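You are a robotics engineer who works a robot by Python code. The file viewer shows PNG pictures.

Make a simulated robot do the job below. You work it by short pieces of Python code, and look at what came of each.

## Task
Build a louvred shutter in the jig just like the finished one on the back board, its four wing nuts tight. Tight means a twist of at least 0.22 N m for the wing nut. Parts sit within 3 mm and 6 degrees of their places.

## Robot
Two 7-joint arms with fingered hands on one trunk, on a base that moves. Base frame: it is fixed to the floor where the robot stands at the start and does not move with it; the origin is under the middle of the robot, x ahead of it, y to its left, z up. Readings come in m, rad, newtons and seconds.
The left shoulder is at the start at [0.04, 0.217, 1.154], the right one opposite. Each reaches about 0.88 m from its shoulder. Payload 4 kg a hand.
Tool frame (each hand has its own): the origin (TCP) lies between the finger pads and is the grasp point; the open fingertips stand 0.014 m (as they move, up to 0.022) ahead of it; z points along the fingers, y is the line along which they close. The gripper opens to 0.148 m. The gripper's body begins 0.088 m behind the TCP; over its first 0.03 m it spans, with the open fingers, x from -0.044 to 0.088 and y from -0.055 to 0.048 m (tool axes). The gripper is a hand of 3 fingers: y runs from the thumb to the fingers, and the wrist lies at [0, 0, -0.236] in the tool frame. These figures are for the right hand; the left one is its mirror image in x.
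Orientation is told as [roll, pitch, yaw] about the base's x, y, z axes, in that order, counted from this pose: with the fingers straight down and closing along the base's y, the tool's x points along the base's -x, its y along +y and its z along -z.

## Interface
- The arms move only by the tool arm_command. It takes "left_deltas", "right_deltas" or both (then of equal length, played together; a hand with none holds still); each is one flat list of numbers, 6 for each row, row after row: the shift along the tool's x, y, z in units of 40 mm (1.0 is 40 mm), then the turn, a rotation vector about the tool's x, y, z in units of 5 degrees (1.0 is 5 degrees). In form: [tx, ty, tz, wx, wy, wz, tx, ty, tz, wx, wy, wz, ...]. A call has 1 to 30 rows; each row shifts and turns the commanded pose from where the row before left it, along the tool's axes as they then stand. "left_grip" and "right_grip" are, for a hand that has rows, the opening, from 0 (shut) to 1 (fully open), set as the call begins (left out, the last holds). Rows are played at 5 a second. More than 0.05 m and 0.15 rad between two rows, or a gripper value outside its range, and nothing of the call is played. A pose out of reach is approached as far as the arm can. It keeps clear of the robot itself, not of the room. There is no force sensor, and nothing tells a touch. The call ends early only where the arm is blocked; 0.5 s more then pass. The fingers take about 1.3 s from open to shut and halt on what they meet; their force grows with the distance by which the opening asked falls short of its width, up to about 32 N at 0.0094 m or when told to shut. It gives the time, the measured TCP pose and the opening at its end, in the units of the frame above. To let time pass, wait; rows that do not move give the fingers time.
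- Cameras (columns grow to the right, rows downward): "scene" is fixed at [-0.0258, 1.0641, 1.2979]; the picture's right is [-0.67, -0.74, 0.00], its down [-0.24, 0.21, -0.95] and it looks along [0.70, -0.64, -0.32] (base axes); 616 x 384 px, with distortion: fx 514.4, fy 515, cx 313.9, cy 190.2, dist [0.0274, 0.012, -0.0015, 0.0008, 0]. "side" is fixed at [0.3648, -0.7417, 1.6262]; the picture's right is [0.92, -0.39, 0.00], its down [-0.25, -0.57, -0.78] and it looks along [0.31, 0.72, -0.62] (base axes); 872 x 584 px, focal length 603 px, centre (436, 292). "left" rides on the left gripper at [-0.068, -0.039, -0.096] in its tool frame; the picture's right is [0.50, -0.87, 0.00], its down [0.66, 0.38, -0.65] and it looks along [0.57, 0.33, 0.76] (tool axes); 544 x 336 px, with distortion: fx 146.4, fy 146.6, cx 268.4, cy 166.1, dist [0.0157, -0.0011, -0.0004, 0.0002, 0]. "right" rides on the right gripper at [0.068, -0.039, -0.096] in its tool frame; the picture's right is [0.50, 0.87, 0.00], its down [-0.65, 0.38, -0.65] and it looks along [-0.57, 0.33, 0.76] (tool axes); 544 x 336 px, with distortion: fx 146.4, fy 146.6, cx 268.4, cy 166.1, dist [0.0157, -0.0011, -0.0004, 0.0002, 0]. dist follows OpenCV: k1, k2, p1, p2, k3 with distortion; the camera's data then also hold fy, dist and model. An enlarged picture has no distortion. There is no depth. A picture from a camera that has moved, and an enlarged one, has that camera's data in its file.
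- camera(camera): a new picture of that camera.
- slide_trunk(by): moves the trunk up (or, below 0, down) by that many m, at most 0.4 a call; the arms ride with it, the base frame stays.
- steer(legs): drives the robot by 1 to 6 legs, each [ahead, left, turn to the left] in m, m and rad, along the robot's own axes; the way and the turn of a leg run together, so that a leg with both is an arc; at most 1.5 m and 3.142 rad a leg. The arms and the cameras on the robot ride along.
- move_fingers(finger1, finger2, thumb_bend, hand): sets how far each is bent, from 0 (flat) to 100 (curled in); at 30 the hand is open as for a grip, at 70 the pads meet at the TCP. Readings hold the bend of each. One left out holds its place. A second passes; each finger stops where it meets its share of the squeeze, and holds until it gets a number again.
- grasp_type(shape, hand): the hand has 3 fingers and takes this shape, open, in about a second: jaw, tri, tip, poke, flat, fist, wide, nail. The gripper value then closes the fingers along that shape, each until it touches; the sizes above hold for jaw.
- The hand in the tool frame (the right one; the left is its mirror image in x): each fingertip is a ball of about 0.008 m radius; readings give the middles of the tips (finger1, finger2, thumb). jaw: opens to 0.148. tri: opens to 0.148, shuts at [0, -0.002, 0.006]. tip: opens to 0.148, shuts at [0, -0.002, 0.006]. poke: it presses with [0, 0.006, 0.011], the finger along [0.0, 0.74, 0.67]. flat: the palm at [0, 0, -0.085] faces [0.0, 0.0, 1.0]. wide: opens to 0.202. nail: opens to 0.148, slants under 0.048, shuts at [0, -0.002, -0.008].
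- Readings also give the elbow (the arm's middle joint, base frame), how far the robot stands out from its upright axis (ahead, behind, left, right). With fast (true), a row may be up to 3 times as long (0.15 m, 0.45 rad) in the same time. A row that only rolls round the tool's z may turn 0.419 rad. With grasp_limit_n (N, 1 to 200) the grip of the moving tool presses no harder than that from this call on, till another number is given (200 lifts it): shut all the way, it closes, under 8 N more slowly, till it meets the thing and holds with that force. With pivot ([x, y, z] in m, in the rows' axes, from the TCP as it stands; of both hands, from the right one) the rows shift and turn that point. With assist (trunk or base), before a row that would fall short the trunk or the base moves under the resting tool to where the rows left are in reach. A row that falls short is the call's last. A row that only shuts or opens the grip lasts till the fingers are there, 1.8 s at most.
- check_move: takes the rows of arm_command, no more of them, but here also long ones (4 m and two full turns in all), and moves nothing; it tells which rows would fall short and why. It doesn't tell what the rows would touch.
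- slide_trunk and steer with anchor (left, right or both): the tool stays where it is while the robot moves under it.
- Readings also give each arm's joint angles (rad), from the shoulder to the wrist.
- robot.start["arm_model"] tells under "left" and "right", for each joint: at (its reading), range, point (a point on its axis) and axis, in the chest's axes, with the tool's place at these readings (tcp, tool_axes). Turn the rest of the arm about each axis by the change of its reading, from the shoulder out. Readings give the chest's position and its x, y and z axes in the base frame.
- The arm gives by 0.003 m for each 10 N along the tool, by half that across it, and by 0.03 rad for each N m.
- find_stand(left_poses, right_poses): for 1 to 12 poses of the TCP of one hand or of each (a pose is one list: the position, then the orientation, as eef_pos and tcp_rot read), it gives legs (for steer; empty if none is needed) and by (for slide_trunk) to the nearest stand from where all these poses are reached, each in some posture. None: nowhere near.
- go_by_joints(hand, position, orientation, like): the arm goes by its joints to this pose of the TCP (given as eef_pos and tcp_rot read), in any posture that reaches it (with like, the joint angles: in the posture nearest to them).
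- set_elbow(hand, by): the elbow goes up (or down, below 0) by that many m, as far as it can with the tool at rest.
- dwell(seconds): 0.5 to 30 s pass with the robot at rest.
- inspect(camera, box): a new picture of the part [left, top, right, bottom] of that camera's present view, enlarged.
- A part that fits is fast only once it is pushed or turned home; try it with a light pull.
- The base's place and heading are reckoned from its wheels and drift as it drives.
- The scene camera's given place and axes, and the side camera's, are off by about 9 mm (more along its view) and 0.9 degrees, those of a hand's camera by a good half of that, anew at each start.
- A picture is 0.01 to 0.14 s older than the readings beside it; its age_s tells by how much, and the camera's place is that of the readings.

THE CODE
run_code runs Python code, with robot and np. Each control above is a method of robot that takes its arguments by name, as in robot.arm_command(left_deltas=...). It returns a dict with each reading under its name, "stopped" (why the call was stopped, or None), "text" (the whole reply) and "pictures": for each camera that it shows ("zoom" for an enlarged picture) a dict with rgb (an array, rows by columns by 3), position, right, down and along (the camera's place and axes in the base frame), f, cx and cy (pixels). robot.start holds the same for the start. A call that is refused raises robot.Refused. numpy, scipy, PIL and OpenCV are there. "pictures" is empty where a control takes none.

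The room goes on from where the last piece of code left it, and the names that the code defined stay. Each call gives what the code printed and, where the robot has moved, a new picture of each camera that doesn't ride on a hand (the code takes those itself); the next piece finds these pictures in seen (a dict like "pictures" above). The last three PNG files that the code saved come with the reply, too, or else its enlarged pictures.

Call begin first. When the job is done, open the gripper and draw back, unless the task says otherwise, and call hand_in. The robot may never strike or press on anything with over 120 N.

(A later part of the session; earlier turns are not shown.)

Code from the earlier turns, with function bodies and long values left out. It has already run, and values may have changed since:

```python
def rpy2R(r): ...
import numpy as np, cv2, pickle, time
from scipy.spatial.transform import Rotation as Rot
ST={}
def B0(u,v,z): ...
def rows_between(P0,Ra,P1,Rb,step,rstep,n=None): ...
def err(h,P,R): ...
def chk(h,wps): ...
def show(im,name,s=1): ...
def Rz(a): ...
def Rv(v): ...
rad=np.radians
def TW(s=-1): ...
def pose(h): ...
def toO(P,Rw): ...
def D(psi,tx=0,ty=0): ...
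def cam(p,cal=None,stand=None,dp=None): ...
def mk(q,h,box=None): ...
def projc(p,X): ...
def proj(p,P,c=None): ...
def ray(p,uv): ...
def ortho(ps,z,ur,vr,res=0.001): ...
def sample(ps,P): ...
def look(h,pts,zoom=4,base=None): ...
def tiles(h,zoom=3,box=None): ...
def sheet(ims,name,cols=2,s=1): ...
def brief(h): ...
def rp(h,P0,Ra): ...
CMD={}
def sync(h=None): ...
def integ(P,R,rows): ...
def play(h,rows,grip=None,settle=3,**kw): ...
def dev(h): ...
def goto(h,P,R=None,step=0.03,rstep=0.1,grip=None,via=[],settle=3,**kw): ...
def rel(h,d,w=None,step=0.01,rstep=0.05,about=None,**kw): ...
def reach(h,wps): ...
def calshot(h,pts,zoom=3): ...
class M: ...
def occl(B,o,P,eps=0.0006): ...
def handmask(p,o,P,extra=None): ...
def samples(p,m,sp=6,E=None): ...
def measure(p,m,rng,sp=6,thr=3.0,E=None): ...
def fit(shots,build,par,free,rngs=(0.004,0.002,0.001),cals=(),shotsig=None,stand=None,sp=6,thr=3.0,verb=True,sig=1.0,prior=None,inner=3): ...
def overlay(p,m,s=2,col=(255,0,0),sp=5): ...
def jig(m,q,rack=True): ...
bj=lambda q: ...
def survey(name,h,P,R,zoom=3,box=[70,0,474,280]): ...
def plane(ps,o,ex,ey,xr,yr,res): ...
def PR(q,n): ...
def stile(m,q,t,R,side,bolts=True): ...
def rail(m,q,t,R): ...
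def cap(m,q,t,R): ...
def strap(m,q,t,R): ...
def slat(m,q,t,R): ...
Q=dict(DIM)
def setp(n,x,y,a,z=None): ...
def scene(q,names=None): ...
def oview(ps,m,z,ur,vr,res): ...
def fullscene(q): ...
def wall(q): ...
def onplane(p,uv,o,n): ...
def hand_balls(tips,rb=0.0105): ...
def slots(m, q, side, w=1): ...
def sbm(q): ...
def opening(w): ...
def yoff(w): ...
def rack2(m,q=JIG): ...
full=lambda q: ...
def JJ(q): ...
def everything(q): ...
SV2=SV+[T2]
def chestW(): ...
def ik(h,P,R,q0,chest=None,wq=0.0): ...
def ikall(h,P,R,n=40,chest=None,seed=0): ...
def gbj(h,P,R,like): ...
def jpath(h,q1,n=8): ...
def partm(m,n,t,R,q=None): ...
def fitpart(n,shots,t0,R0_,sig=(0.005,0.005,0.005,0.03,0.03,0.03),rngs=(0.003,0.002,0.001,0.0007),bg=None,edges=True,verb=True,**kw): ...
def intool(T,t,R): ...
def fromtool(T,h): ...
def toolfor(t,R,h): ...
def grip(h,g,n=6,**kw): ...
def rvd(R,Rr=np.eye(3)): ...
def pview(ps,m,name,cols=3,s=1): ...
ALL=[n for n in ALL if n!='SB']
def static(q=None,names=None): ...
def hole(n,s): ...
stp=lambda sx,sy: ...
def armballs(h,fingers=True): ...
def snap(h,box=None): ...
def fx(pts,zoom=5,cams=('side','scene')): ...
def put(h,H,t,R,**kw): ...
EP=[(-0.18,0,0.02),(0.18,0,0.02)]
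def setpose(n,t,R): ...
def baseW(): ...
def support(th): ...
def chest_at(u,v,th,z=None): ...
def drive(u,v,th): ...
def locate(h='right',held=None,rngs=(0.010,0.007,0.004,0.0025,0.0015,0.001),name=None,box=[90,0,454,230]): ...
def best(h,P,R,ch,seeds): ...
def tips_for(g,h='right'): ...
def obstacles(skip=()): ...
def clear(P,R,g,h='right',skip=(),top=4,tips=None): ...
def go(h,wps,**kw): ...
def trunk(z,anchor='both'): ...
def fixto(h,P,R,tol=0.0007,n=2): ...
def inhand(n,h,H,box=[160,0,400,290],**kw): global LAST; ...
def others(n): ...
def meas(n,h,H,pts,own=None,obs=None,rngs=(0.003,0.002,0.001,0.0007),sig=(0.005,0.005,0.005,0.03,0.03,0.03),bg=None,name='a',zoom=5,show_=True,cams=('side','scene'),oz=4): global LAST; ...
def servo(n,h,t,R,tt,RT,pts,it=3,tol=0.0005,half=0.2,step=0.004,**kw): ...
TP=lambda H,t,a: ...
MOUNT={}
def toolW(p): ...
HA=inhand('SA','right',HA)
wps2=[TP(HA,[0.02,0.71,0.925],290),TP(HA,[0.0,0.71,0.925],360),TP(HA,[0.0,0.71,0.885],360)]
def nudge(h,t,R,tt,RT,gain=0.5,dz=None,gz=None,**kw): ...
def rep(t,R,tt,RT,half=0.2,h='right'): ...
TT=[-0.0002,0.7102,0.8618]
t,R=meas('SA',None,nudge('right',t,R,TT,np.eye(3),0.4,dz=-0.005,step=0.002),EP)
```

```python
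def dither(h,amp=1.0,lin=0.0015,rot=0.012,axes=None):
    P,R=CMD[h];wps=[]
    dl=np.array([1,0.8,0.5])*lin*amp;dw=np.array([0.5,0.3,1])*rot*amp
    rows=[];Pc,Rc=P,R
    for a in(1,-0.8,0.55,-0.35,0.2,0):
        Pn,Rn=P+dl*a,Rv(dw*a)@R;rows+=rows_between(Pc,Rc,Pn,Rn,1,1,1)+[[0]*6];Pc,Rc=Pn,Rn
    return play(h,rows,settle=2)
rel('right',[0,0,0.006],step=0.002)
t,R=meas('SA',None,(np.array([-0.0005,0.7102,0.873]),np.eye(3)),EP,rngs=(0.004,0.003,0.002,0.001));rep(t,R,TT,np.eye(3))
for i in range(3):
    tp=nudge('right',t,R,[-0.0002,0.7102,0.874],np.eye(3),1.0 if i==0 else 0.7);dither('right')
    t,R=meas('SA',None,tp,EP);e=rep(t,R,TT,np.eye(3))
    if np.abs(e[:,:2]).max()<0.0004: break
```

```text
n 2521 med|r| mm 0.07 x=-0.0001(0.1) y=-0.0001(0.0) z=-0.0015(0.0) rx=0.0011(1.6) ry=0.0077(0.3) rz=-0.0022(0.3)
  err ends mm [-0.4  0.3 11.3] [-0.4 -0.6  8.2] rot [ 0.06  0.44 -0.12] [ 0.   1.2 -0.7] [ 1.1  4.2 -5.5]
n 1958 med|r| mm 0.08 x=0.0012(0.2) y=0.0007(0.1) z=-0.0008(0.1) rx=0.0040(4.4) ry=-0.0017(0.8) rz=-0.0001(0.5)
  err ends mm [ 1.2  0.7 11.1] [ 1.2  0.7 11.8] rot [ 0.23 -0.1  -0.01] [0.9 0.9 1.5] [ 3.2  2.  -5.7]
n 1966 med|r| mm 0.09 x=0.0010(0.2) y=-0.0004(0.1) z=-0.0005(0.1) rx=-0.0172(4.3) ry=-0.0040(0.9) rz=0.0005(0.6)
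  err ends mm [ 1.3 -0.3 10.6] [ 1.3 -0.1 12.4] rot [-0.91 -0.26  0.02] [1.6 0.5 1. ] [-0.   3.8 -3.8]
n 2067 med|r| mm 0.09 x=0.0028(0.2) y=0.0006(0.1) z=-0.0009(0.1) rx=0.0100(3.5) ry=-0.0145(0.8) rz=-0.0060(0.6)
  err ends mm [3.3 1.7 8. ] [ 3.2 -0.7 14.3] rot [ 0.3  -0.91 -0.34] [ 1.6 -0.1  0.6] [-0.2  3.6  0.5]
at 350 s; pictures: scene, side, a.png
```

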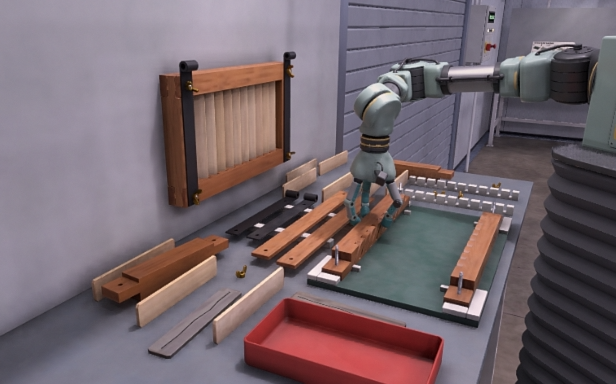

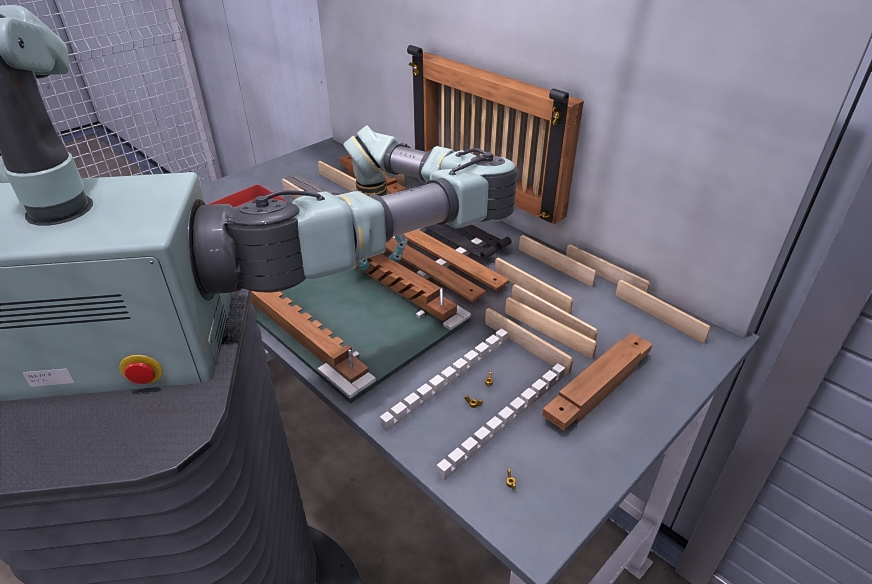

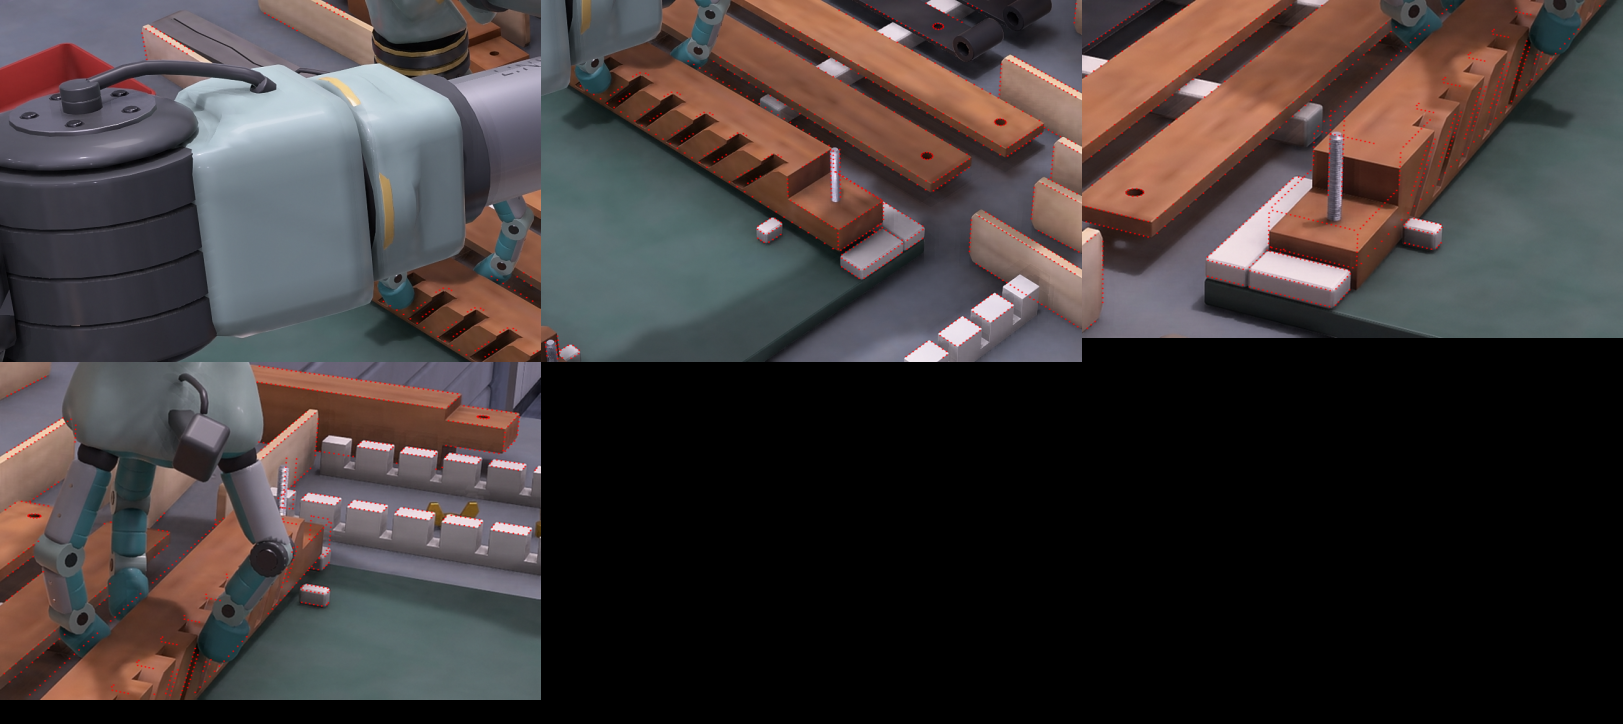

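```python
print(ST['right_fingertips'])
t,R=meas('SA',None,(np.array([0.002,0.7105,0.8675]),Rv([0,-0.025,0])),EP,rngs=(0.004,0.003,0.002,0.001),own=('right',[160,0,400,290]));rep(t,R,TT,np.eye(3))
print(intool(pose('right'),t,R)[0])
```

```text
[[0.0251, 0.0181, 0.0041], [-0.0241, 0.0175, 0.0047], [-0.0004, -0.035, 0.0056]]
n 3717 med|r| mm 0.10 x=-0.0018(0.1) y=0.0009(0.0) z=-0.0001(0.0) rx=-0.0039(1.3) ry=-0.0015(0.3) rz=0.0050(0.2)
  err ends mm [0.5 0.1 0.2] [ 0.4  2.2 10.8] rot [-0.23 -1.52  0.29] [ 1.6 -0.1  0.6] [-0.2  3.6  0.5]
[-0.0006 -0.0099  0.037 ]
at 350 s; pictures: a.png
```

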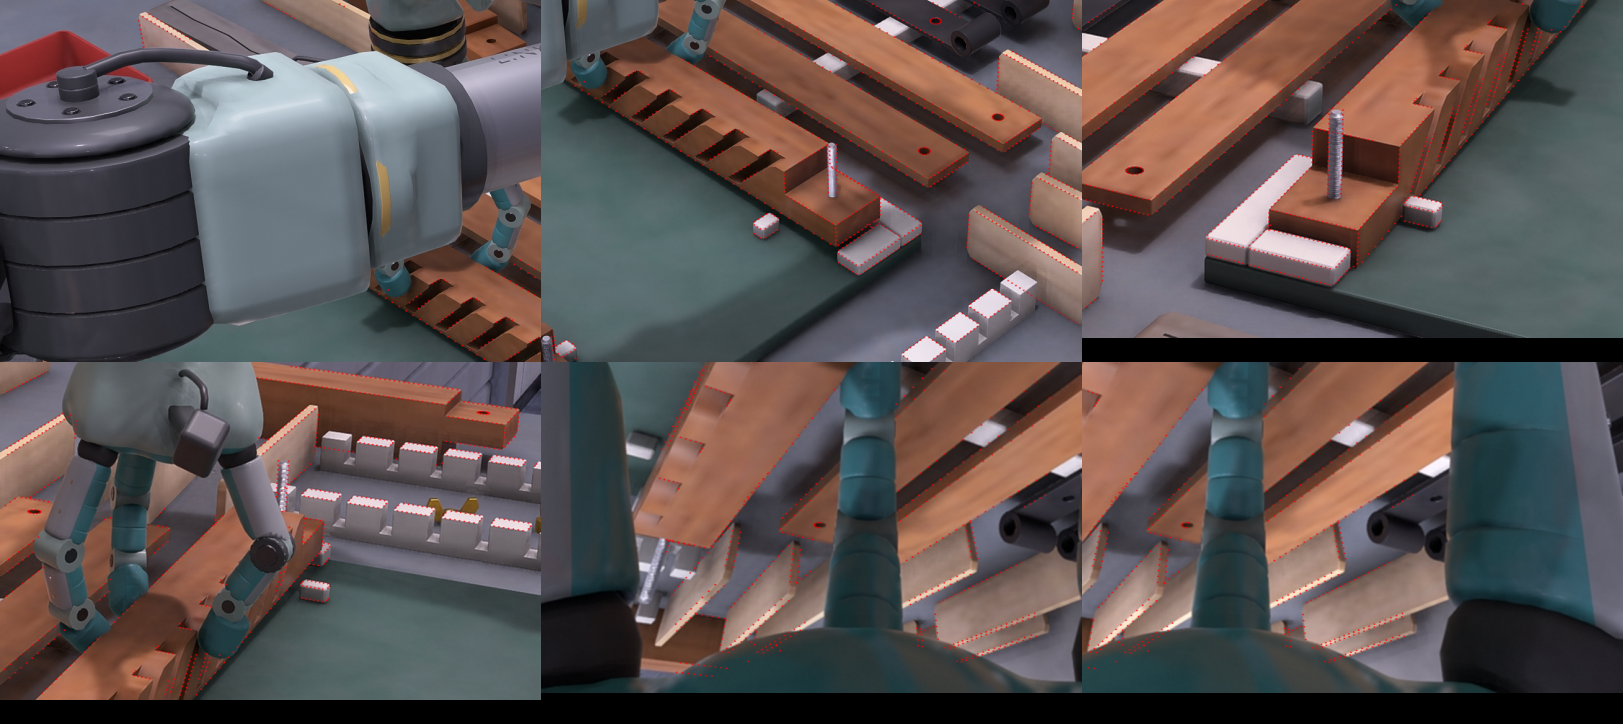

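```python
rel('right',[0,-0.0017,-0.001],w=[0,0,-0.005],step=0.001)
rel('right',[0,0,-0.004],w=[0,0.01,0],step=0.001)
t,R=meas('SA',None,(np.array([0.0003,0.7103,0.8635]),Rv([0,-0.008,0])),EP,rngs=(0.005,0.004,0.003,0.002,0.001),own=('right',[160,0,400,290]));rep(t,R,TT,np.eye(3))
```

```text
n 3314 med|r| mm 0.08 x=-0.0003(0.1) y=0.0011(0.0) z=0.0036(0.0) rx=0.0811(1.5) ry=-0.0103(0.3) rz=0.0053(0.2)
  err ends mm [0.2 0.2 1.6] [0.2 2.2 9. ] rot [ 4.65 -1.05  0.32] [ 0.  -0.2  2.3] [1.8 5.6 0.5]
at 353 s; pictures: scene, side, a.png
```

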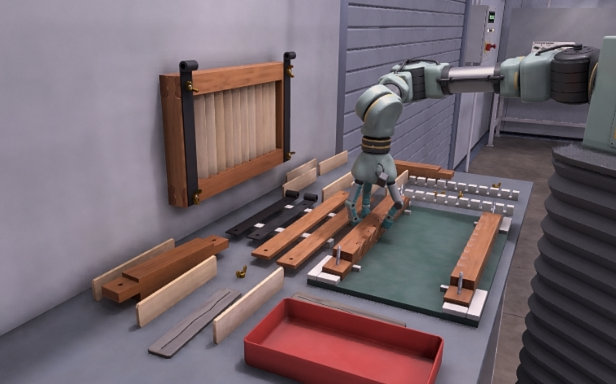

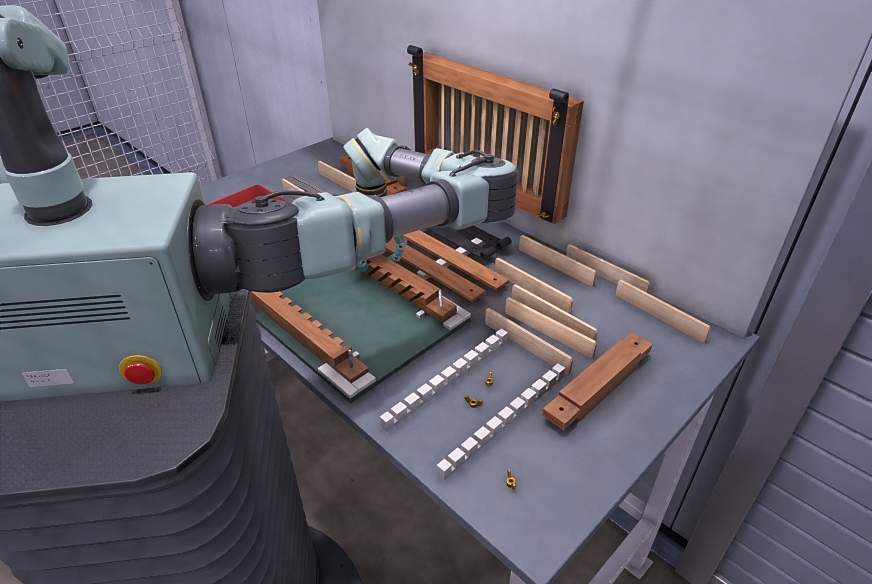

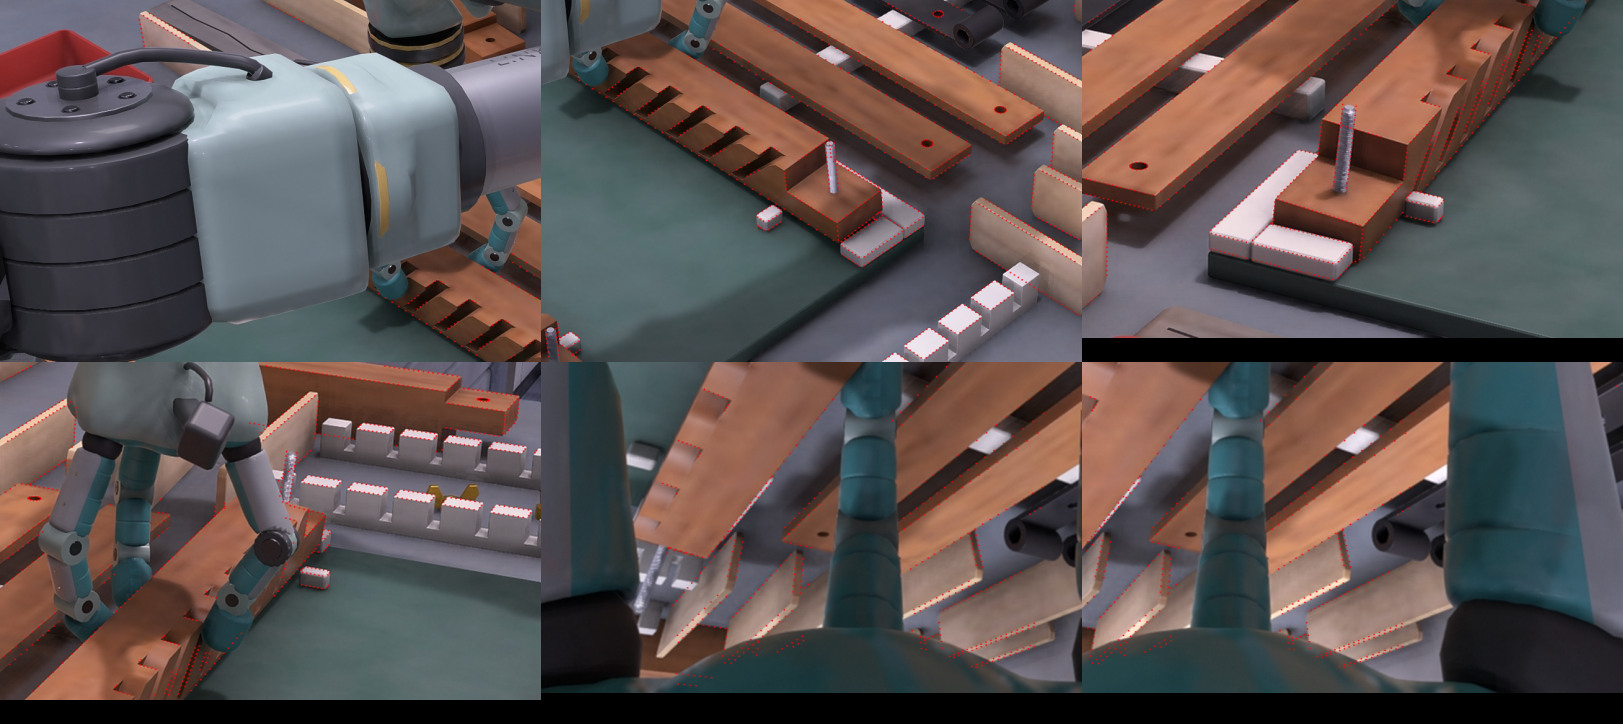

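```python
rel('right',[0,0,0.002],step=0.001)
grip('right',opening(0.056))
rel('right',[0,0,0.04])
t,R=meas('SA',None,(t,R),EP,rngs=(0.005,0.004,0.003,0.002,0.001),own=('right',[160,0,400,290]));rep(t,R,TT,np.eye(3))
```

```text
grip 0.0797 [[0.0409, 0.0236, 0.0063], [-0.0415, 0.0236, 0.0063], [0.0009, -0.0483, 0.0065]] [ 0.3  0.1 -0.2] [ 1.8  4.6 -2.5]
n 4066 med|r| mm 0.09 x=-0.0000(0.1) y=0.0001(0.0) z=-0.0001(0.0) rx=0.0465(1.6) ry=0.0050(0.3) rz=-0.0007(0.2)
  err ends mm [0.2 0.4 2.5] [0.2 2.3 7.9] rot [ 7.31 -0.75  0.32] [ 0.5  0.8 -0.4] [ 1.8  4.6 -2.5]
at 359 s; pictures: scene, side, a.png
```

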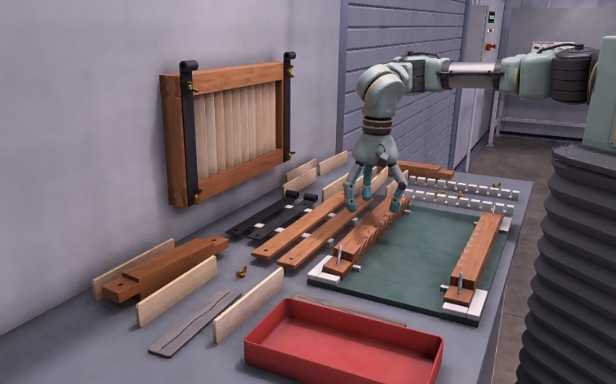

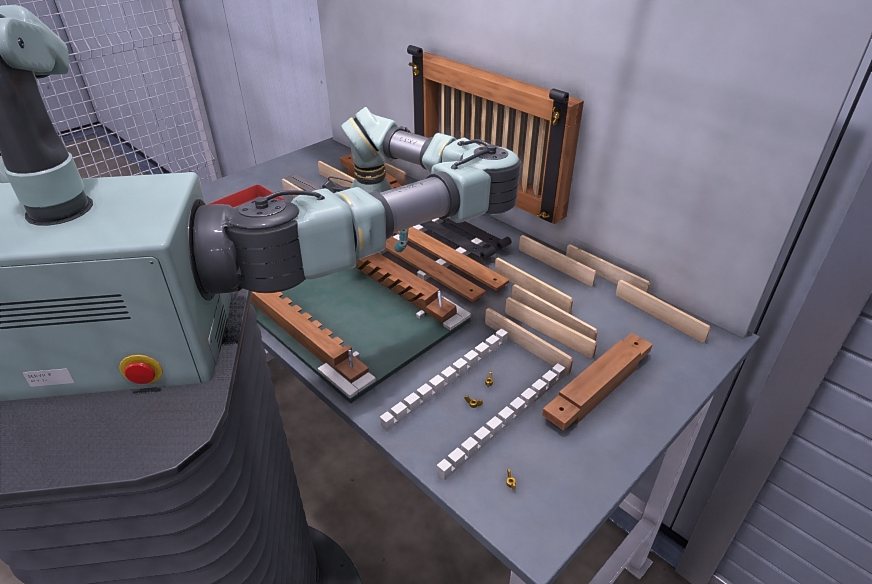

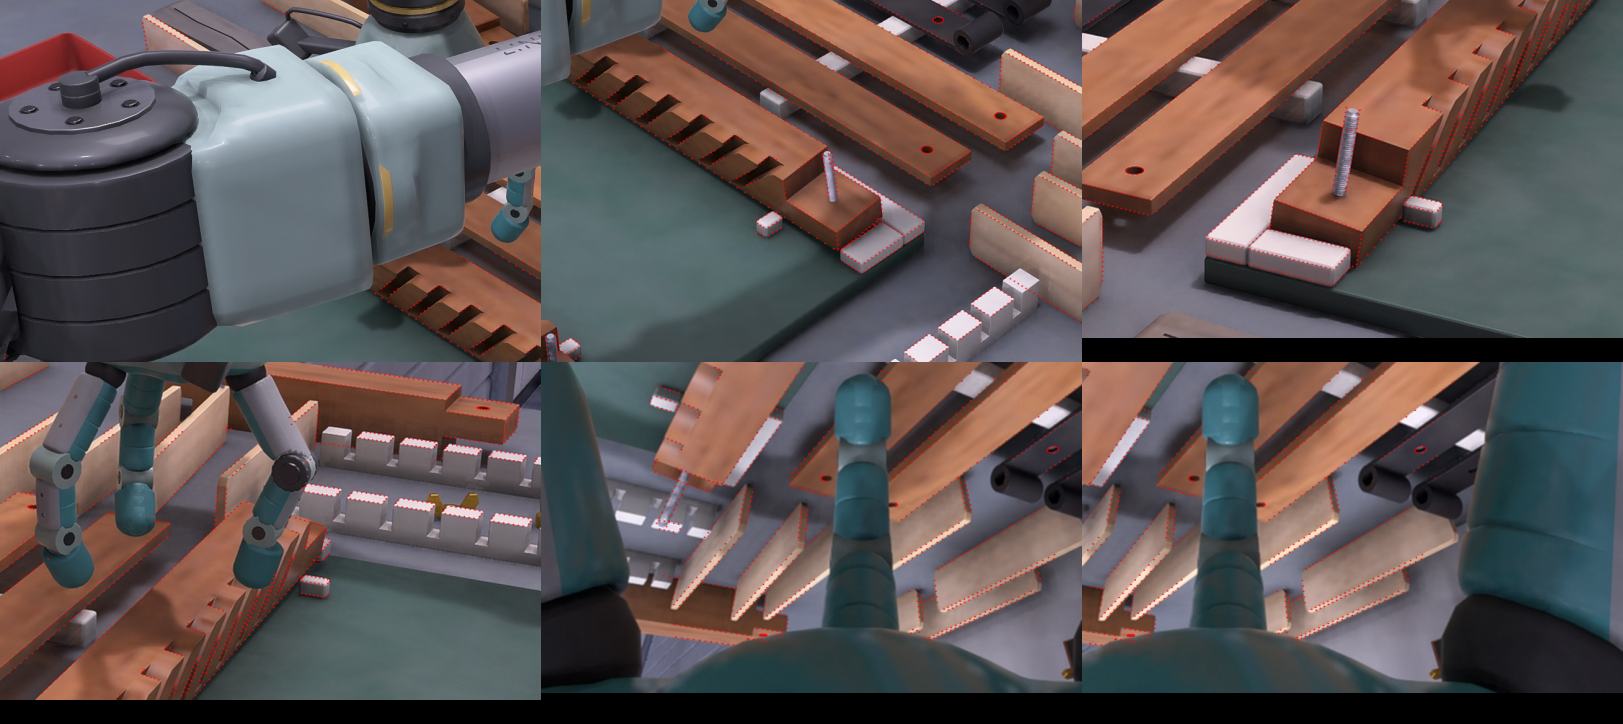

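```python
setpose('SA',t,R)
Gp=np.array([0.097,0.7100+yoff(0.04),0.889]);Rp=D(450)
print(clear(Gp,Rp,opening(0.056)))
goto('right',Gp+[0,0,0.045],Rp,step=0.015);fixto('right',Gp+[0,0,0.045],Rp,n=1)
rel('right',[0,0,-0.045],step=0.008);print(err('right',Gp,Rp))
grip('right',opening(0.042),4);grip('right',opening(0.035))
t,R=meas('SA',None,(t,R@Rv([-0.04,0,0])),EP,rngs=(0.005,0.004,0.003,0.002,0.001),own=('right',[160,0,400,290]));rep(t,R,TT,np.eye(3))
```

```text
[('SA', 5.1), ('jig', 9.8), ('mat', 13.2), ('bench', 25.2)]
fixto [2.4 0.2 0.9] [-3.   3.   3.2]
(array([ 0.0014, -0.0002,  0.0021]), array([-0.003 ,  0.003 ,  0.0032]))
grip 0.0624 [[0.0354, 0.0196, 0.0066], [-0.0338, 0.0201, 0.0057], [-0.0001, -0.0376, 0.0055]] [ 0.   1.5 -1.8] [ 4.   2.  -6.4]
grip 0.052 [[0.0284, 0.018, 0.0064], [-0.0281, 0.0176, 0.0066], [-0.0004, -0.0343, 0.0052]] [ 0.1  1.6 -1.7] [ 4.   2.  -6.4]
n 3692 med|r| mm 0.10 x=-0.0000(0.1) y=-0.0025(0.0) z=-0.0053(0.0) rx=-0.0961(1.3) ry=0.0134(0.3) rz=-0.0052(0.2)
  err ends mm [ 0.2 -0.7 -0.3] [ 0.2 -0.7 -0.4] rot [-0.48  0.01  0.  ] [ 0.1  1.6 -1.7] [ 4.   2.  -6.4]
at 367 s; pictures: scene, side, a.png
```

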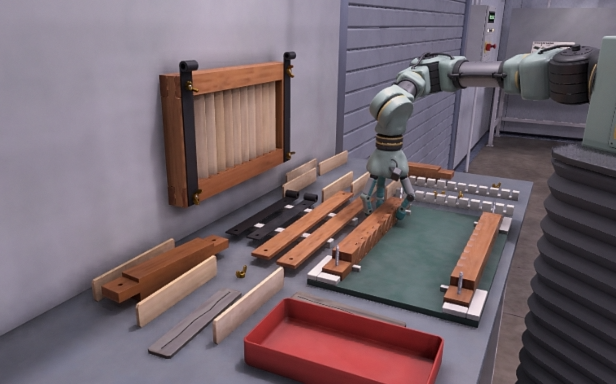

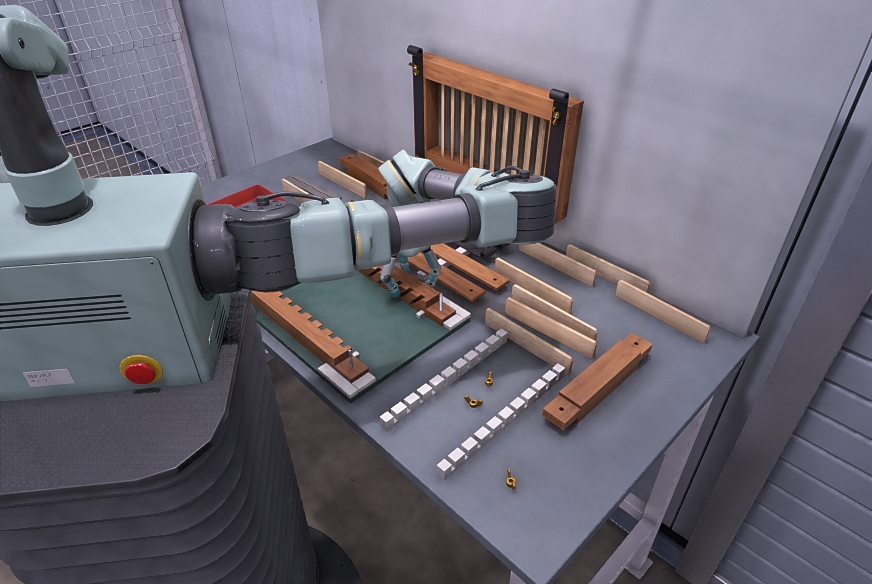

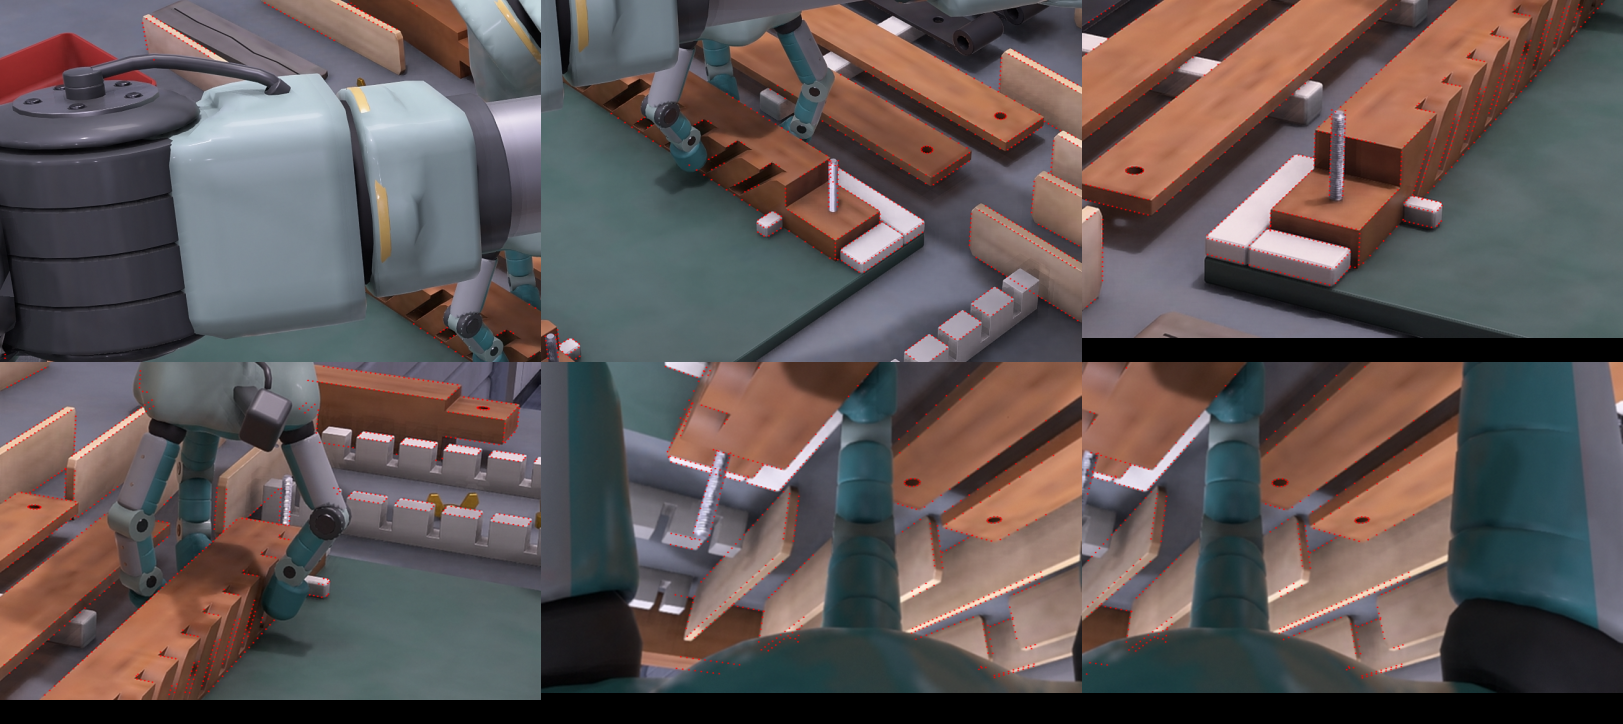

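```python
grip('right',opening(0.058))
rel('right',[0,0,0.10],step=0.015)
FLAT=(.003,.003,.0005,.001,.001,.01)
t,R=meas('SA',None,(np.array([0,0.7095,0.8617]),np.eye(3)),EP,own=('right',[120,0,440,290]),sig=FLAT);print(t,rvd(R));setpose('SA',t,R)
t,R=meas('SB',None,PR(Q,'SB'),EP,sig=FLAT,show_=False);print(t,rvd(R));setpose('SB',t,R)
def slat_grasp(n,psi,depth=0.011,tilt=0,dx=0):
    t_,R_=PR(Q,n);a=(np.degrees(Q[n+'a'])+90)%180-90
    Rg=Rz(rad(a))@D(psi,tilt,0)
    return t_+R_@[dx,0,Q['lH']-depth]-Rg[:,2]*0.006+Rg[:,1]*yoff(0.006),Rg
keep=list(ALL)
for n in('L1','L2','L3','L4','L6','L5','L7','L8','L9','L10'):
    for psi in(270,90):
        P,R=slat_grasp(n,psi);print(n,psi,np.round(P,3),clear(P,R,opening(0.016),skip=(n,),top=3))
    ALL.remove(n)
ALL[:]=keep
```

```text
grip 0.0825 [[0.0418, 0.0253, 0.0062], [-0.042, 0.0251, 0.0066], [-0.0005, -0.0501, 0.0063]] [-0.   1.4 -1.8] [ 4.   2.  -6.4]
n 4078 med|r| mm 0.09 x=0.0000(0.1) y=0.0002(0.0) z=-0.0002(0.0) rx=-0.0006(0.9) ry=-0.0002(0.3) rz=-0.0003(0.2)
[0.     0.7097 0.8615] [-0.03 -0.01 -0.02]
n 1399 med|r| mm 0.07 x=0.0000(0.1) y=-0.0000(0.0) z=-0.0000(0.0) rx=-0.0000(0.8) ry=-0.0002(0.3) rz=-0.0002(0.2)
[-0.0002  0.4897  0.8617] [-0.2  -0.03 -0.02]
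L1 270 [0.364 0.764 0.883] [('L2', 12.0), ('jig', 15.0), ('bench', 19.6)]
L1 90 [0.364 0.772 0.883] [('bench', 19.6), ('L2', 21.3), ('jig', 30.9)]
L2 270 [0.37  0.823 0.883] [('L3', -5.4), ('bench', 19.6), ('L4', 32.3)]
L2 90 [0.37  0.83  0.883] [('L3', -0.4), ('bench', 19.6), ('L4', 47.2)]
L3 270 [0.352 0.858 0.883] [('L4', -0.7), ('bench', 19.6), ('C2', 87.3)]
L3 90 [0.352 0.865 0.883] [('L4', 10.5), ('bench', 19.6), ('C2', 87.1)]
L4 270 [0.267 0.904 0.883] [('C2', 13.0), ('bench', 19.6), ('modelnuts', 46.9)]
L4 90 [0.267 0.911 0.883] [('bench', 19.6), ('C2', 34.3), ('modelnuts', 40.4)]
L6 270 [0.494 1.018 0.883] [('wall', -0.8), ('bench', 19.6), ('L7', 42.9)]
L6 90 [0.495 1.025 0.883] [('wall', -8.1), ('L7', 13.2), ('bench', 19.6)]
L5 270 [0.247 1.012 0.883] [('modelnuts', -34.6), ('model', -31.7), ('L7', -1.2)]
L5 90 [0.247 1.019 0.883] [('model', -35.0), ('modelnuts', -34.6), ('wall', -1.9)]
L7 270 [0.345 1.056 0.883] [('wall', -42.5), ('bench', 19.6), ('model', 61.2)]
L7 90 [0.345 1.063 0.883] [('wall', -46.4), ('bench', 19.6), ('model', 27.1)]
L8 270 [-0.366  0.782  0.883] [('tray', -1.5), ('bench', 19.6), ('L9', 79.5)]
L8 90 [-0.366  0.79   0.883] [('tray', -12.4), ('bench', 19.6), ('L9', 94.7)]
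L9 270 [-0.384  0.913  0.883] [('R2', 2.6), ('bench', 19.6), ('L10', 68.2)]
L9 90 [-0.384  0.921  0.883] [('R2', 10.1), ('bench', 19.6), ('L10', 83.0)]
L10 270 [-0.359  1.032  0.883] [('wall', -18.7), ('R2', -3.9), ('bench', 19.6)]
L10 90 [-0.359  1.039  0.883] [('wall', -22.4), ('R2', -8.8), ('bench', 19.6)]
at 372 s; pictures: scene, side, a.png
```

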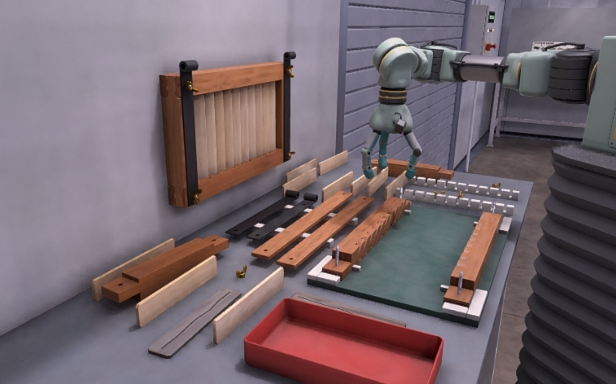

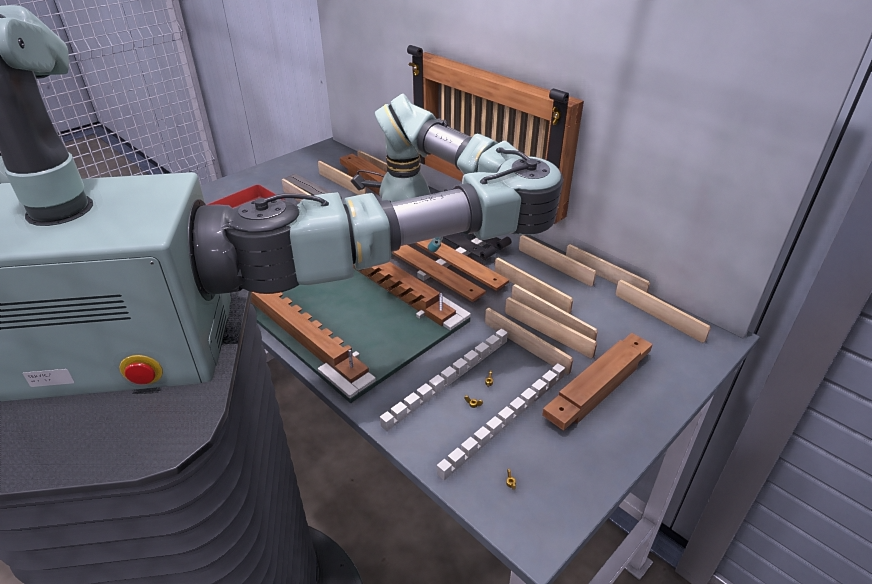

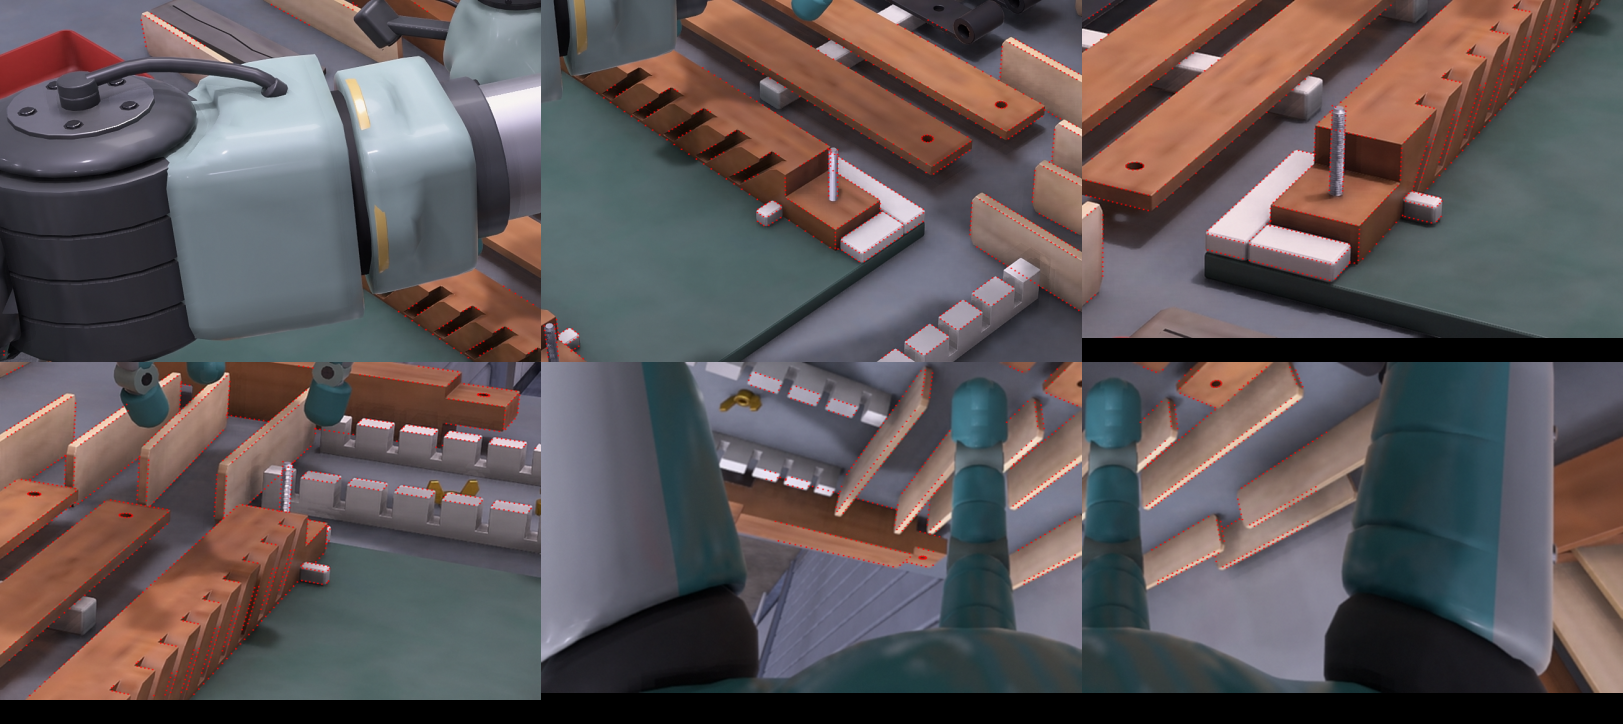

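```python
AX=np.array([1,0,1.])/np.sqrt(2)
RSL=np.array([[0,1,0.],[-1/np.sqrt(2),0,1/np.sqrt(2)],AX]).T
def slotpose(k,s):
    c=(PR(Q,'SA')[0]+PR(Q,'SB')[0])/2
    return c+[Q['kx']+(k-4.5)*Q['kp'],0,0.018]+AX*s,RSL
HN=(np.array([0,-yoff(0.006),0.006+Q['lH']-0.011]),np.diag([1.,-1,-1]))
for k in(0,9): print(toolfor(*slotpose(k,-0.018),HN)[0],clear(*toolfor(*slotpose(k,-0.018),HN),opening(0.016)))
seeds=[[1.7,0.7,-1.6,1.7,-2,2,0],[1.7,0.7,-1.6,1.7,-1,1.2,-1.5],[1.0,1.2,-1.0,2.2,-2,1.5,-1]]
for st in((0.13,0.168,52,1.19),(0.12,0.16,25,1.17),(0.05,0.16,25,1.17),(0.1,0.165,0,1.15),(0.2,0.16,25,1.17)):
    ch=chest_at(*st);print(st)
    for nm,(P,R) in dict(L4=slat_grasp('L4',270),L1=slat_grasp('L1',270),k0=toolfor(*slotpose(0,-0.018),HN),k5=toolfor(*slotpose(5,-0.018),HN),k9=toolfor(*slotpose(9,-0.018),HN)).items():
        print('  ',nm,best('right',P,R,ch,seeds))
```

```text
[-0.1314  0.5997  0.8882] [('mat', 6.7), ('bench', 18.7), ('SB', 36.9), ('SA', 37.1)]
[0.1566 0.5997 0.8882] [('mat', 6.7), ('bench', 18.7), ('jig', 33.4), ('SB', 41.4)]
(0.13, 0.168, 52, 1.19)
   L4 (np.float64(0.83), array([ 0.94,  1.53, -1.16,  1.33, -2.03,  1.63,  0.23]), array([0.42, 0.68, 1.18]))
   L1 (np.float64(0.53), array([ 0.34,  2.04, -1.21,  1.9 , -1.49,  0.81,  0.53]), array([0.47, 0.61, 1.33]))
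   k0 (np.float64(0.17), array([ 0.63,  1.01, -0.92,  2.27, -2.7 ,  1.17,  0.17]), array([0.3 , 0.69, 1.03]))
   k5 (np.float64(0.02), array([ 0.54,  1.58, -1.22,  2.49, -2.84,  0.57,  0.63]), array([0.44, 0.67, 1.18]))
   k9 (np.float64(0.07), array([ 1.08,  1.99, -1.96,  2.45, -1.97,  0.15, -0.29]), array([0.53, 0.57, 1.24]))
(0.12, 0.16, 25, 1.17)
   L4 (np.float64(0.76), array([ 1.55,  0.72, -1.76,  0.8 , -1.95,  1.69,  0.  ]), array([0.37, 0.65, 1.16]))
   L1 (np.float64(0.73), array([ 1.48,  1.27, -1.63,  1.66, -2.14,  1.72,  0.31]), array([0.55, 0.56, 1.16]))
   k0 (np.float64(0.5), array([ 1.25,  0.54, -1.53,  1.93, -2.37,  0.93,  0.11]), array([0.31, 0.64, 1.07]))
   k5 (np.float64(0.28), array([ 0.99,  0.98, -1.27,  2.23, -2.25,  0.97, -0.17]), array([0.47, 0.59, 1.05]))
   k9 (np.float64(0.23), array([ 0.71,  1.36, -1.05,  2.28, -1.85,  0.79, -0.58]), array([0.58, 0.51, 1.1 ]))
(0.05, 0.16, 25, 1.17)
   L4 (np.float64(0.76), array([ 1.54,  0.84, -1.75,  0.79, -1.96,  1.7 , -0.12]), array([0.34, 0.64, 1.16]))
   L1 (np.float64(0.72), array([ 1.39,  1.38, -1.53,  1.59, -2.14,  1.74,  0.12]), array([0.51, 0.53, 1.16]))
   k0 (np.float64(0.43), array([ 1.14,  0.72, -1.42,  2.09, -2.36,  0.98,  0.01]), array([0.31, 0.63, 1.05]))
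   k5 (np.float64(0.23), array([ 0.86,  1.18, -1.16,  2.28, -2.07,  0.88, -0.36]), array([0.47, 0.55, 1.07]))
   k9 (np.float64(0.28), array([ 0.32,  1.57, -0.77,  2.24, -1.45,  0.64, -0.97]), array([0.55, 0.47, 1.16]))
(0.1, 0.165, 0, 1.15)
   L4 None
   L1 (np.float64(0.76), array([ 1.63,  0.61, -1.8 ,  1.25, -1.97,  1.68,  0.12]), array([0.5 , 0.52, 1.16]))
   k0 (np.float64(0.47), array([ 1.38,  0.07, -1.64,  1.62, -1.97,  0.83, -0.24]), array([0.31, 0.57, 1.08]))
   k5 (np.float64(0.58), array([ 1.3 ,  0.5 , -1.53,  1.93, -1.92,  0.93, -0.45]), array([0.47, 0.53, 1.06]))
   k9 (np.float64(0.51), array([ 1.19,  0.83, -1.38,  2.  , -1.74,  1.04, -0.83]), array([0.56, 0.46, 1.06]))
(0.2, 0.16, 25, 1.17)
   L4 (np.float64(0.66), array([ 1.54,  0.55, -1.77,  0.69, -1.94,  1.7 ,  0.06]), array([0.39, 0.66, 1.16]))
   L1 (np.float64(0.75), array([ 1.55,  1.11, -1.71,  1.68, -2.11,  1.7 ,  0.5 ]), array([0.58, 0.59, 1.16]))
   k0 (np.float64(0.57), array([ 1.34,  0.32, -1.63,  1.69, -2.29,  0.84,  0.17]), array([0.31, 0.64, 1.09]))
   k5 (np.float64(0.41), array([ 1.13,  0.75, -1.4 ,  2.11, -2.35,  0.98, -0.01]), array([0.47, 0.62, 1.05]))
   k9 (np.float64(0.24), array([ 0.9 ,  1.12, -1.19,  2.27, -2.14,  0.92, -0.29]), array([0.6 , 0.56, 1.07]))
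at 372 s; pictures: none, as the robot has not moved
```

```python
go('right',[([0.08,0.70,1.0],D(380)),([0.05,0.68,1.0],D(300))],grip=opening(0.018))
drive(0.2,0.16,25)
trunk(1.17)
sync()
T=locate()
P,R=slat_grasp('L4',270)
go('right',[(P+[0,0,0.05],R)],settle=4);brief('right');brief('left')
T=locate(rngs=(0.003,0.002,0.001),name='a')
```

```text
base [ 0.199  0.16  24.982] None []
trunk [0.1974 0.1632 1.1709] None [3.3 1.1 1.7] [ 1.7 -1.4  3.4]
locate n 1369 med 0.08 shift [-0.98 -0.33  0.17] base [ 0.1985  0.1596 25.1504]
right [0.2683 0.9055 0.9312] y [-0.0118 -0.9999 -0.001 ] z [ 0.     0.001 -1.   ] open 0.0279 q [1.485, 0.576, -1.318, 0.749, -2.449, 2.026, -0.073]
left [-0.2465  0.4491  1.0296] y [ 0.6474 -0.7622  0.005 ] z [ 0.0055 -0.0019 -1.    ] open 0.1468 q [1.99, 0.932, -1.833, 1.934, -1.918, 1.892, 0.63]
locate n 1730 med 0.08 shift [-0.12  0.23 -0.02] base [ 0.1984  0.1599 25.1272]
at 387 s; pictures: scene, side, a.png
```

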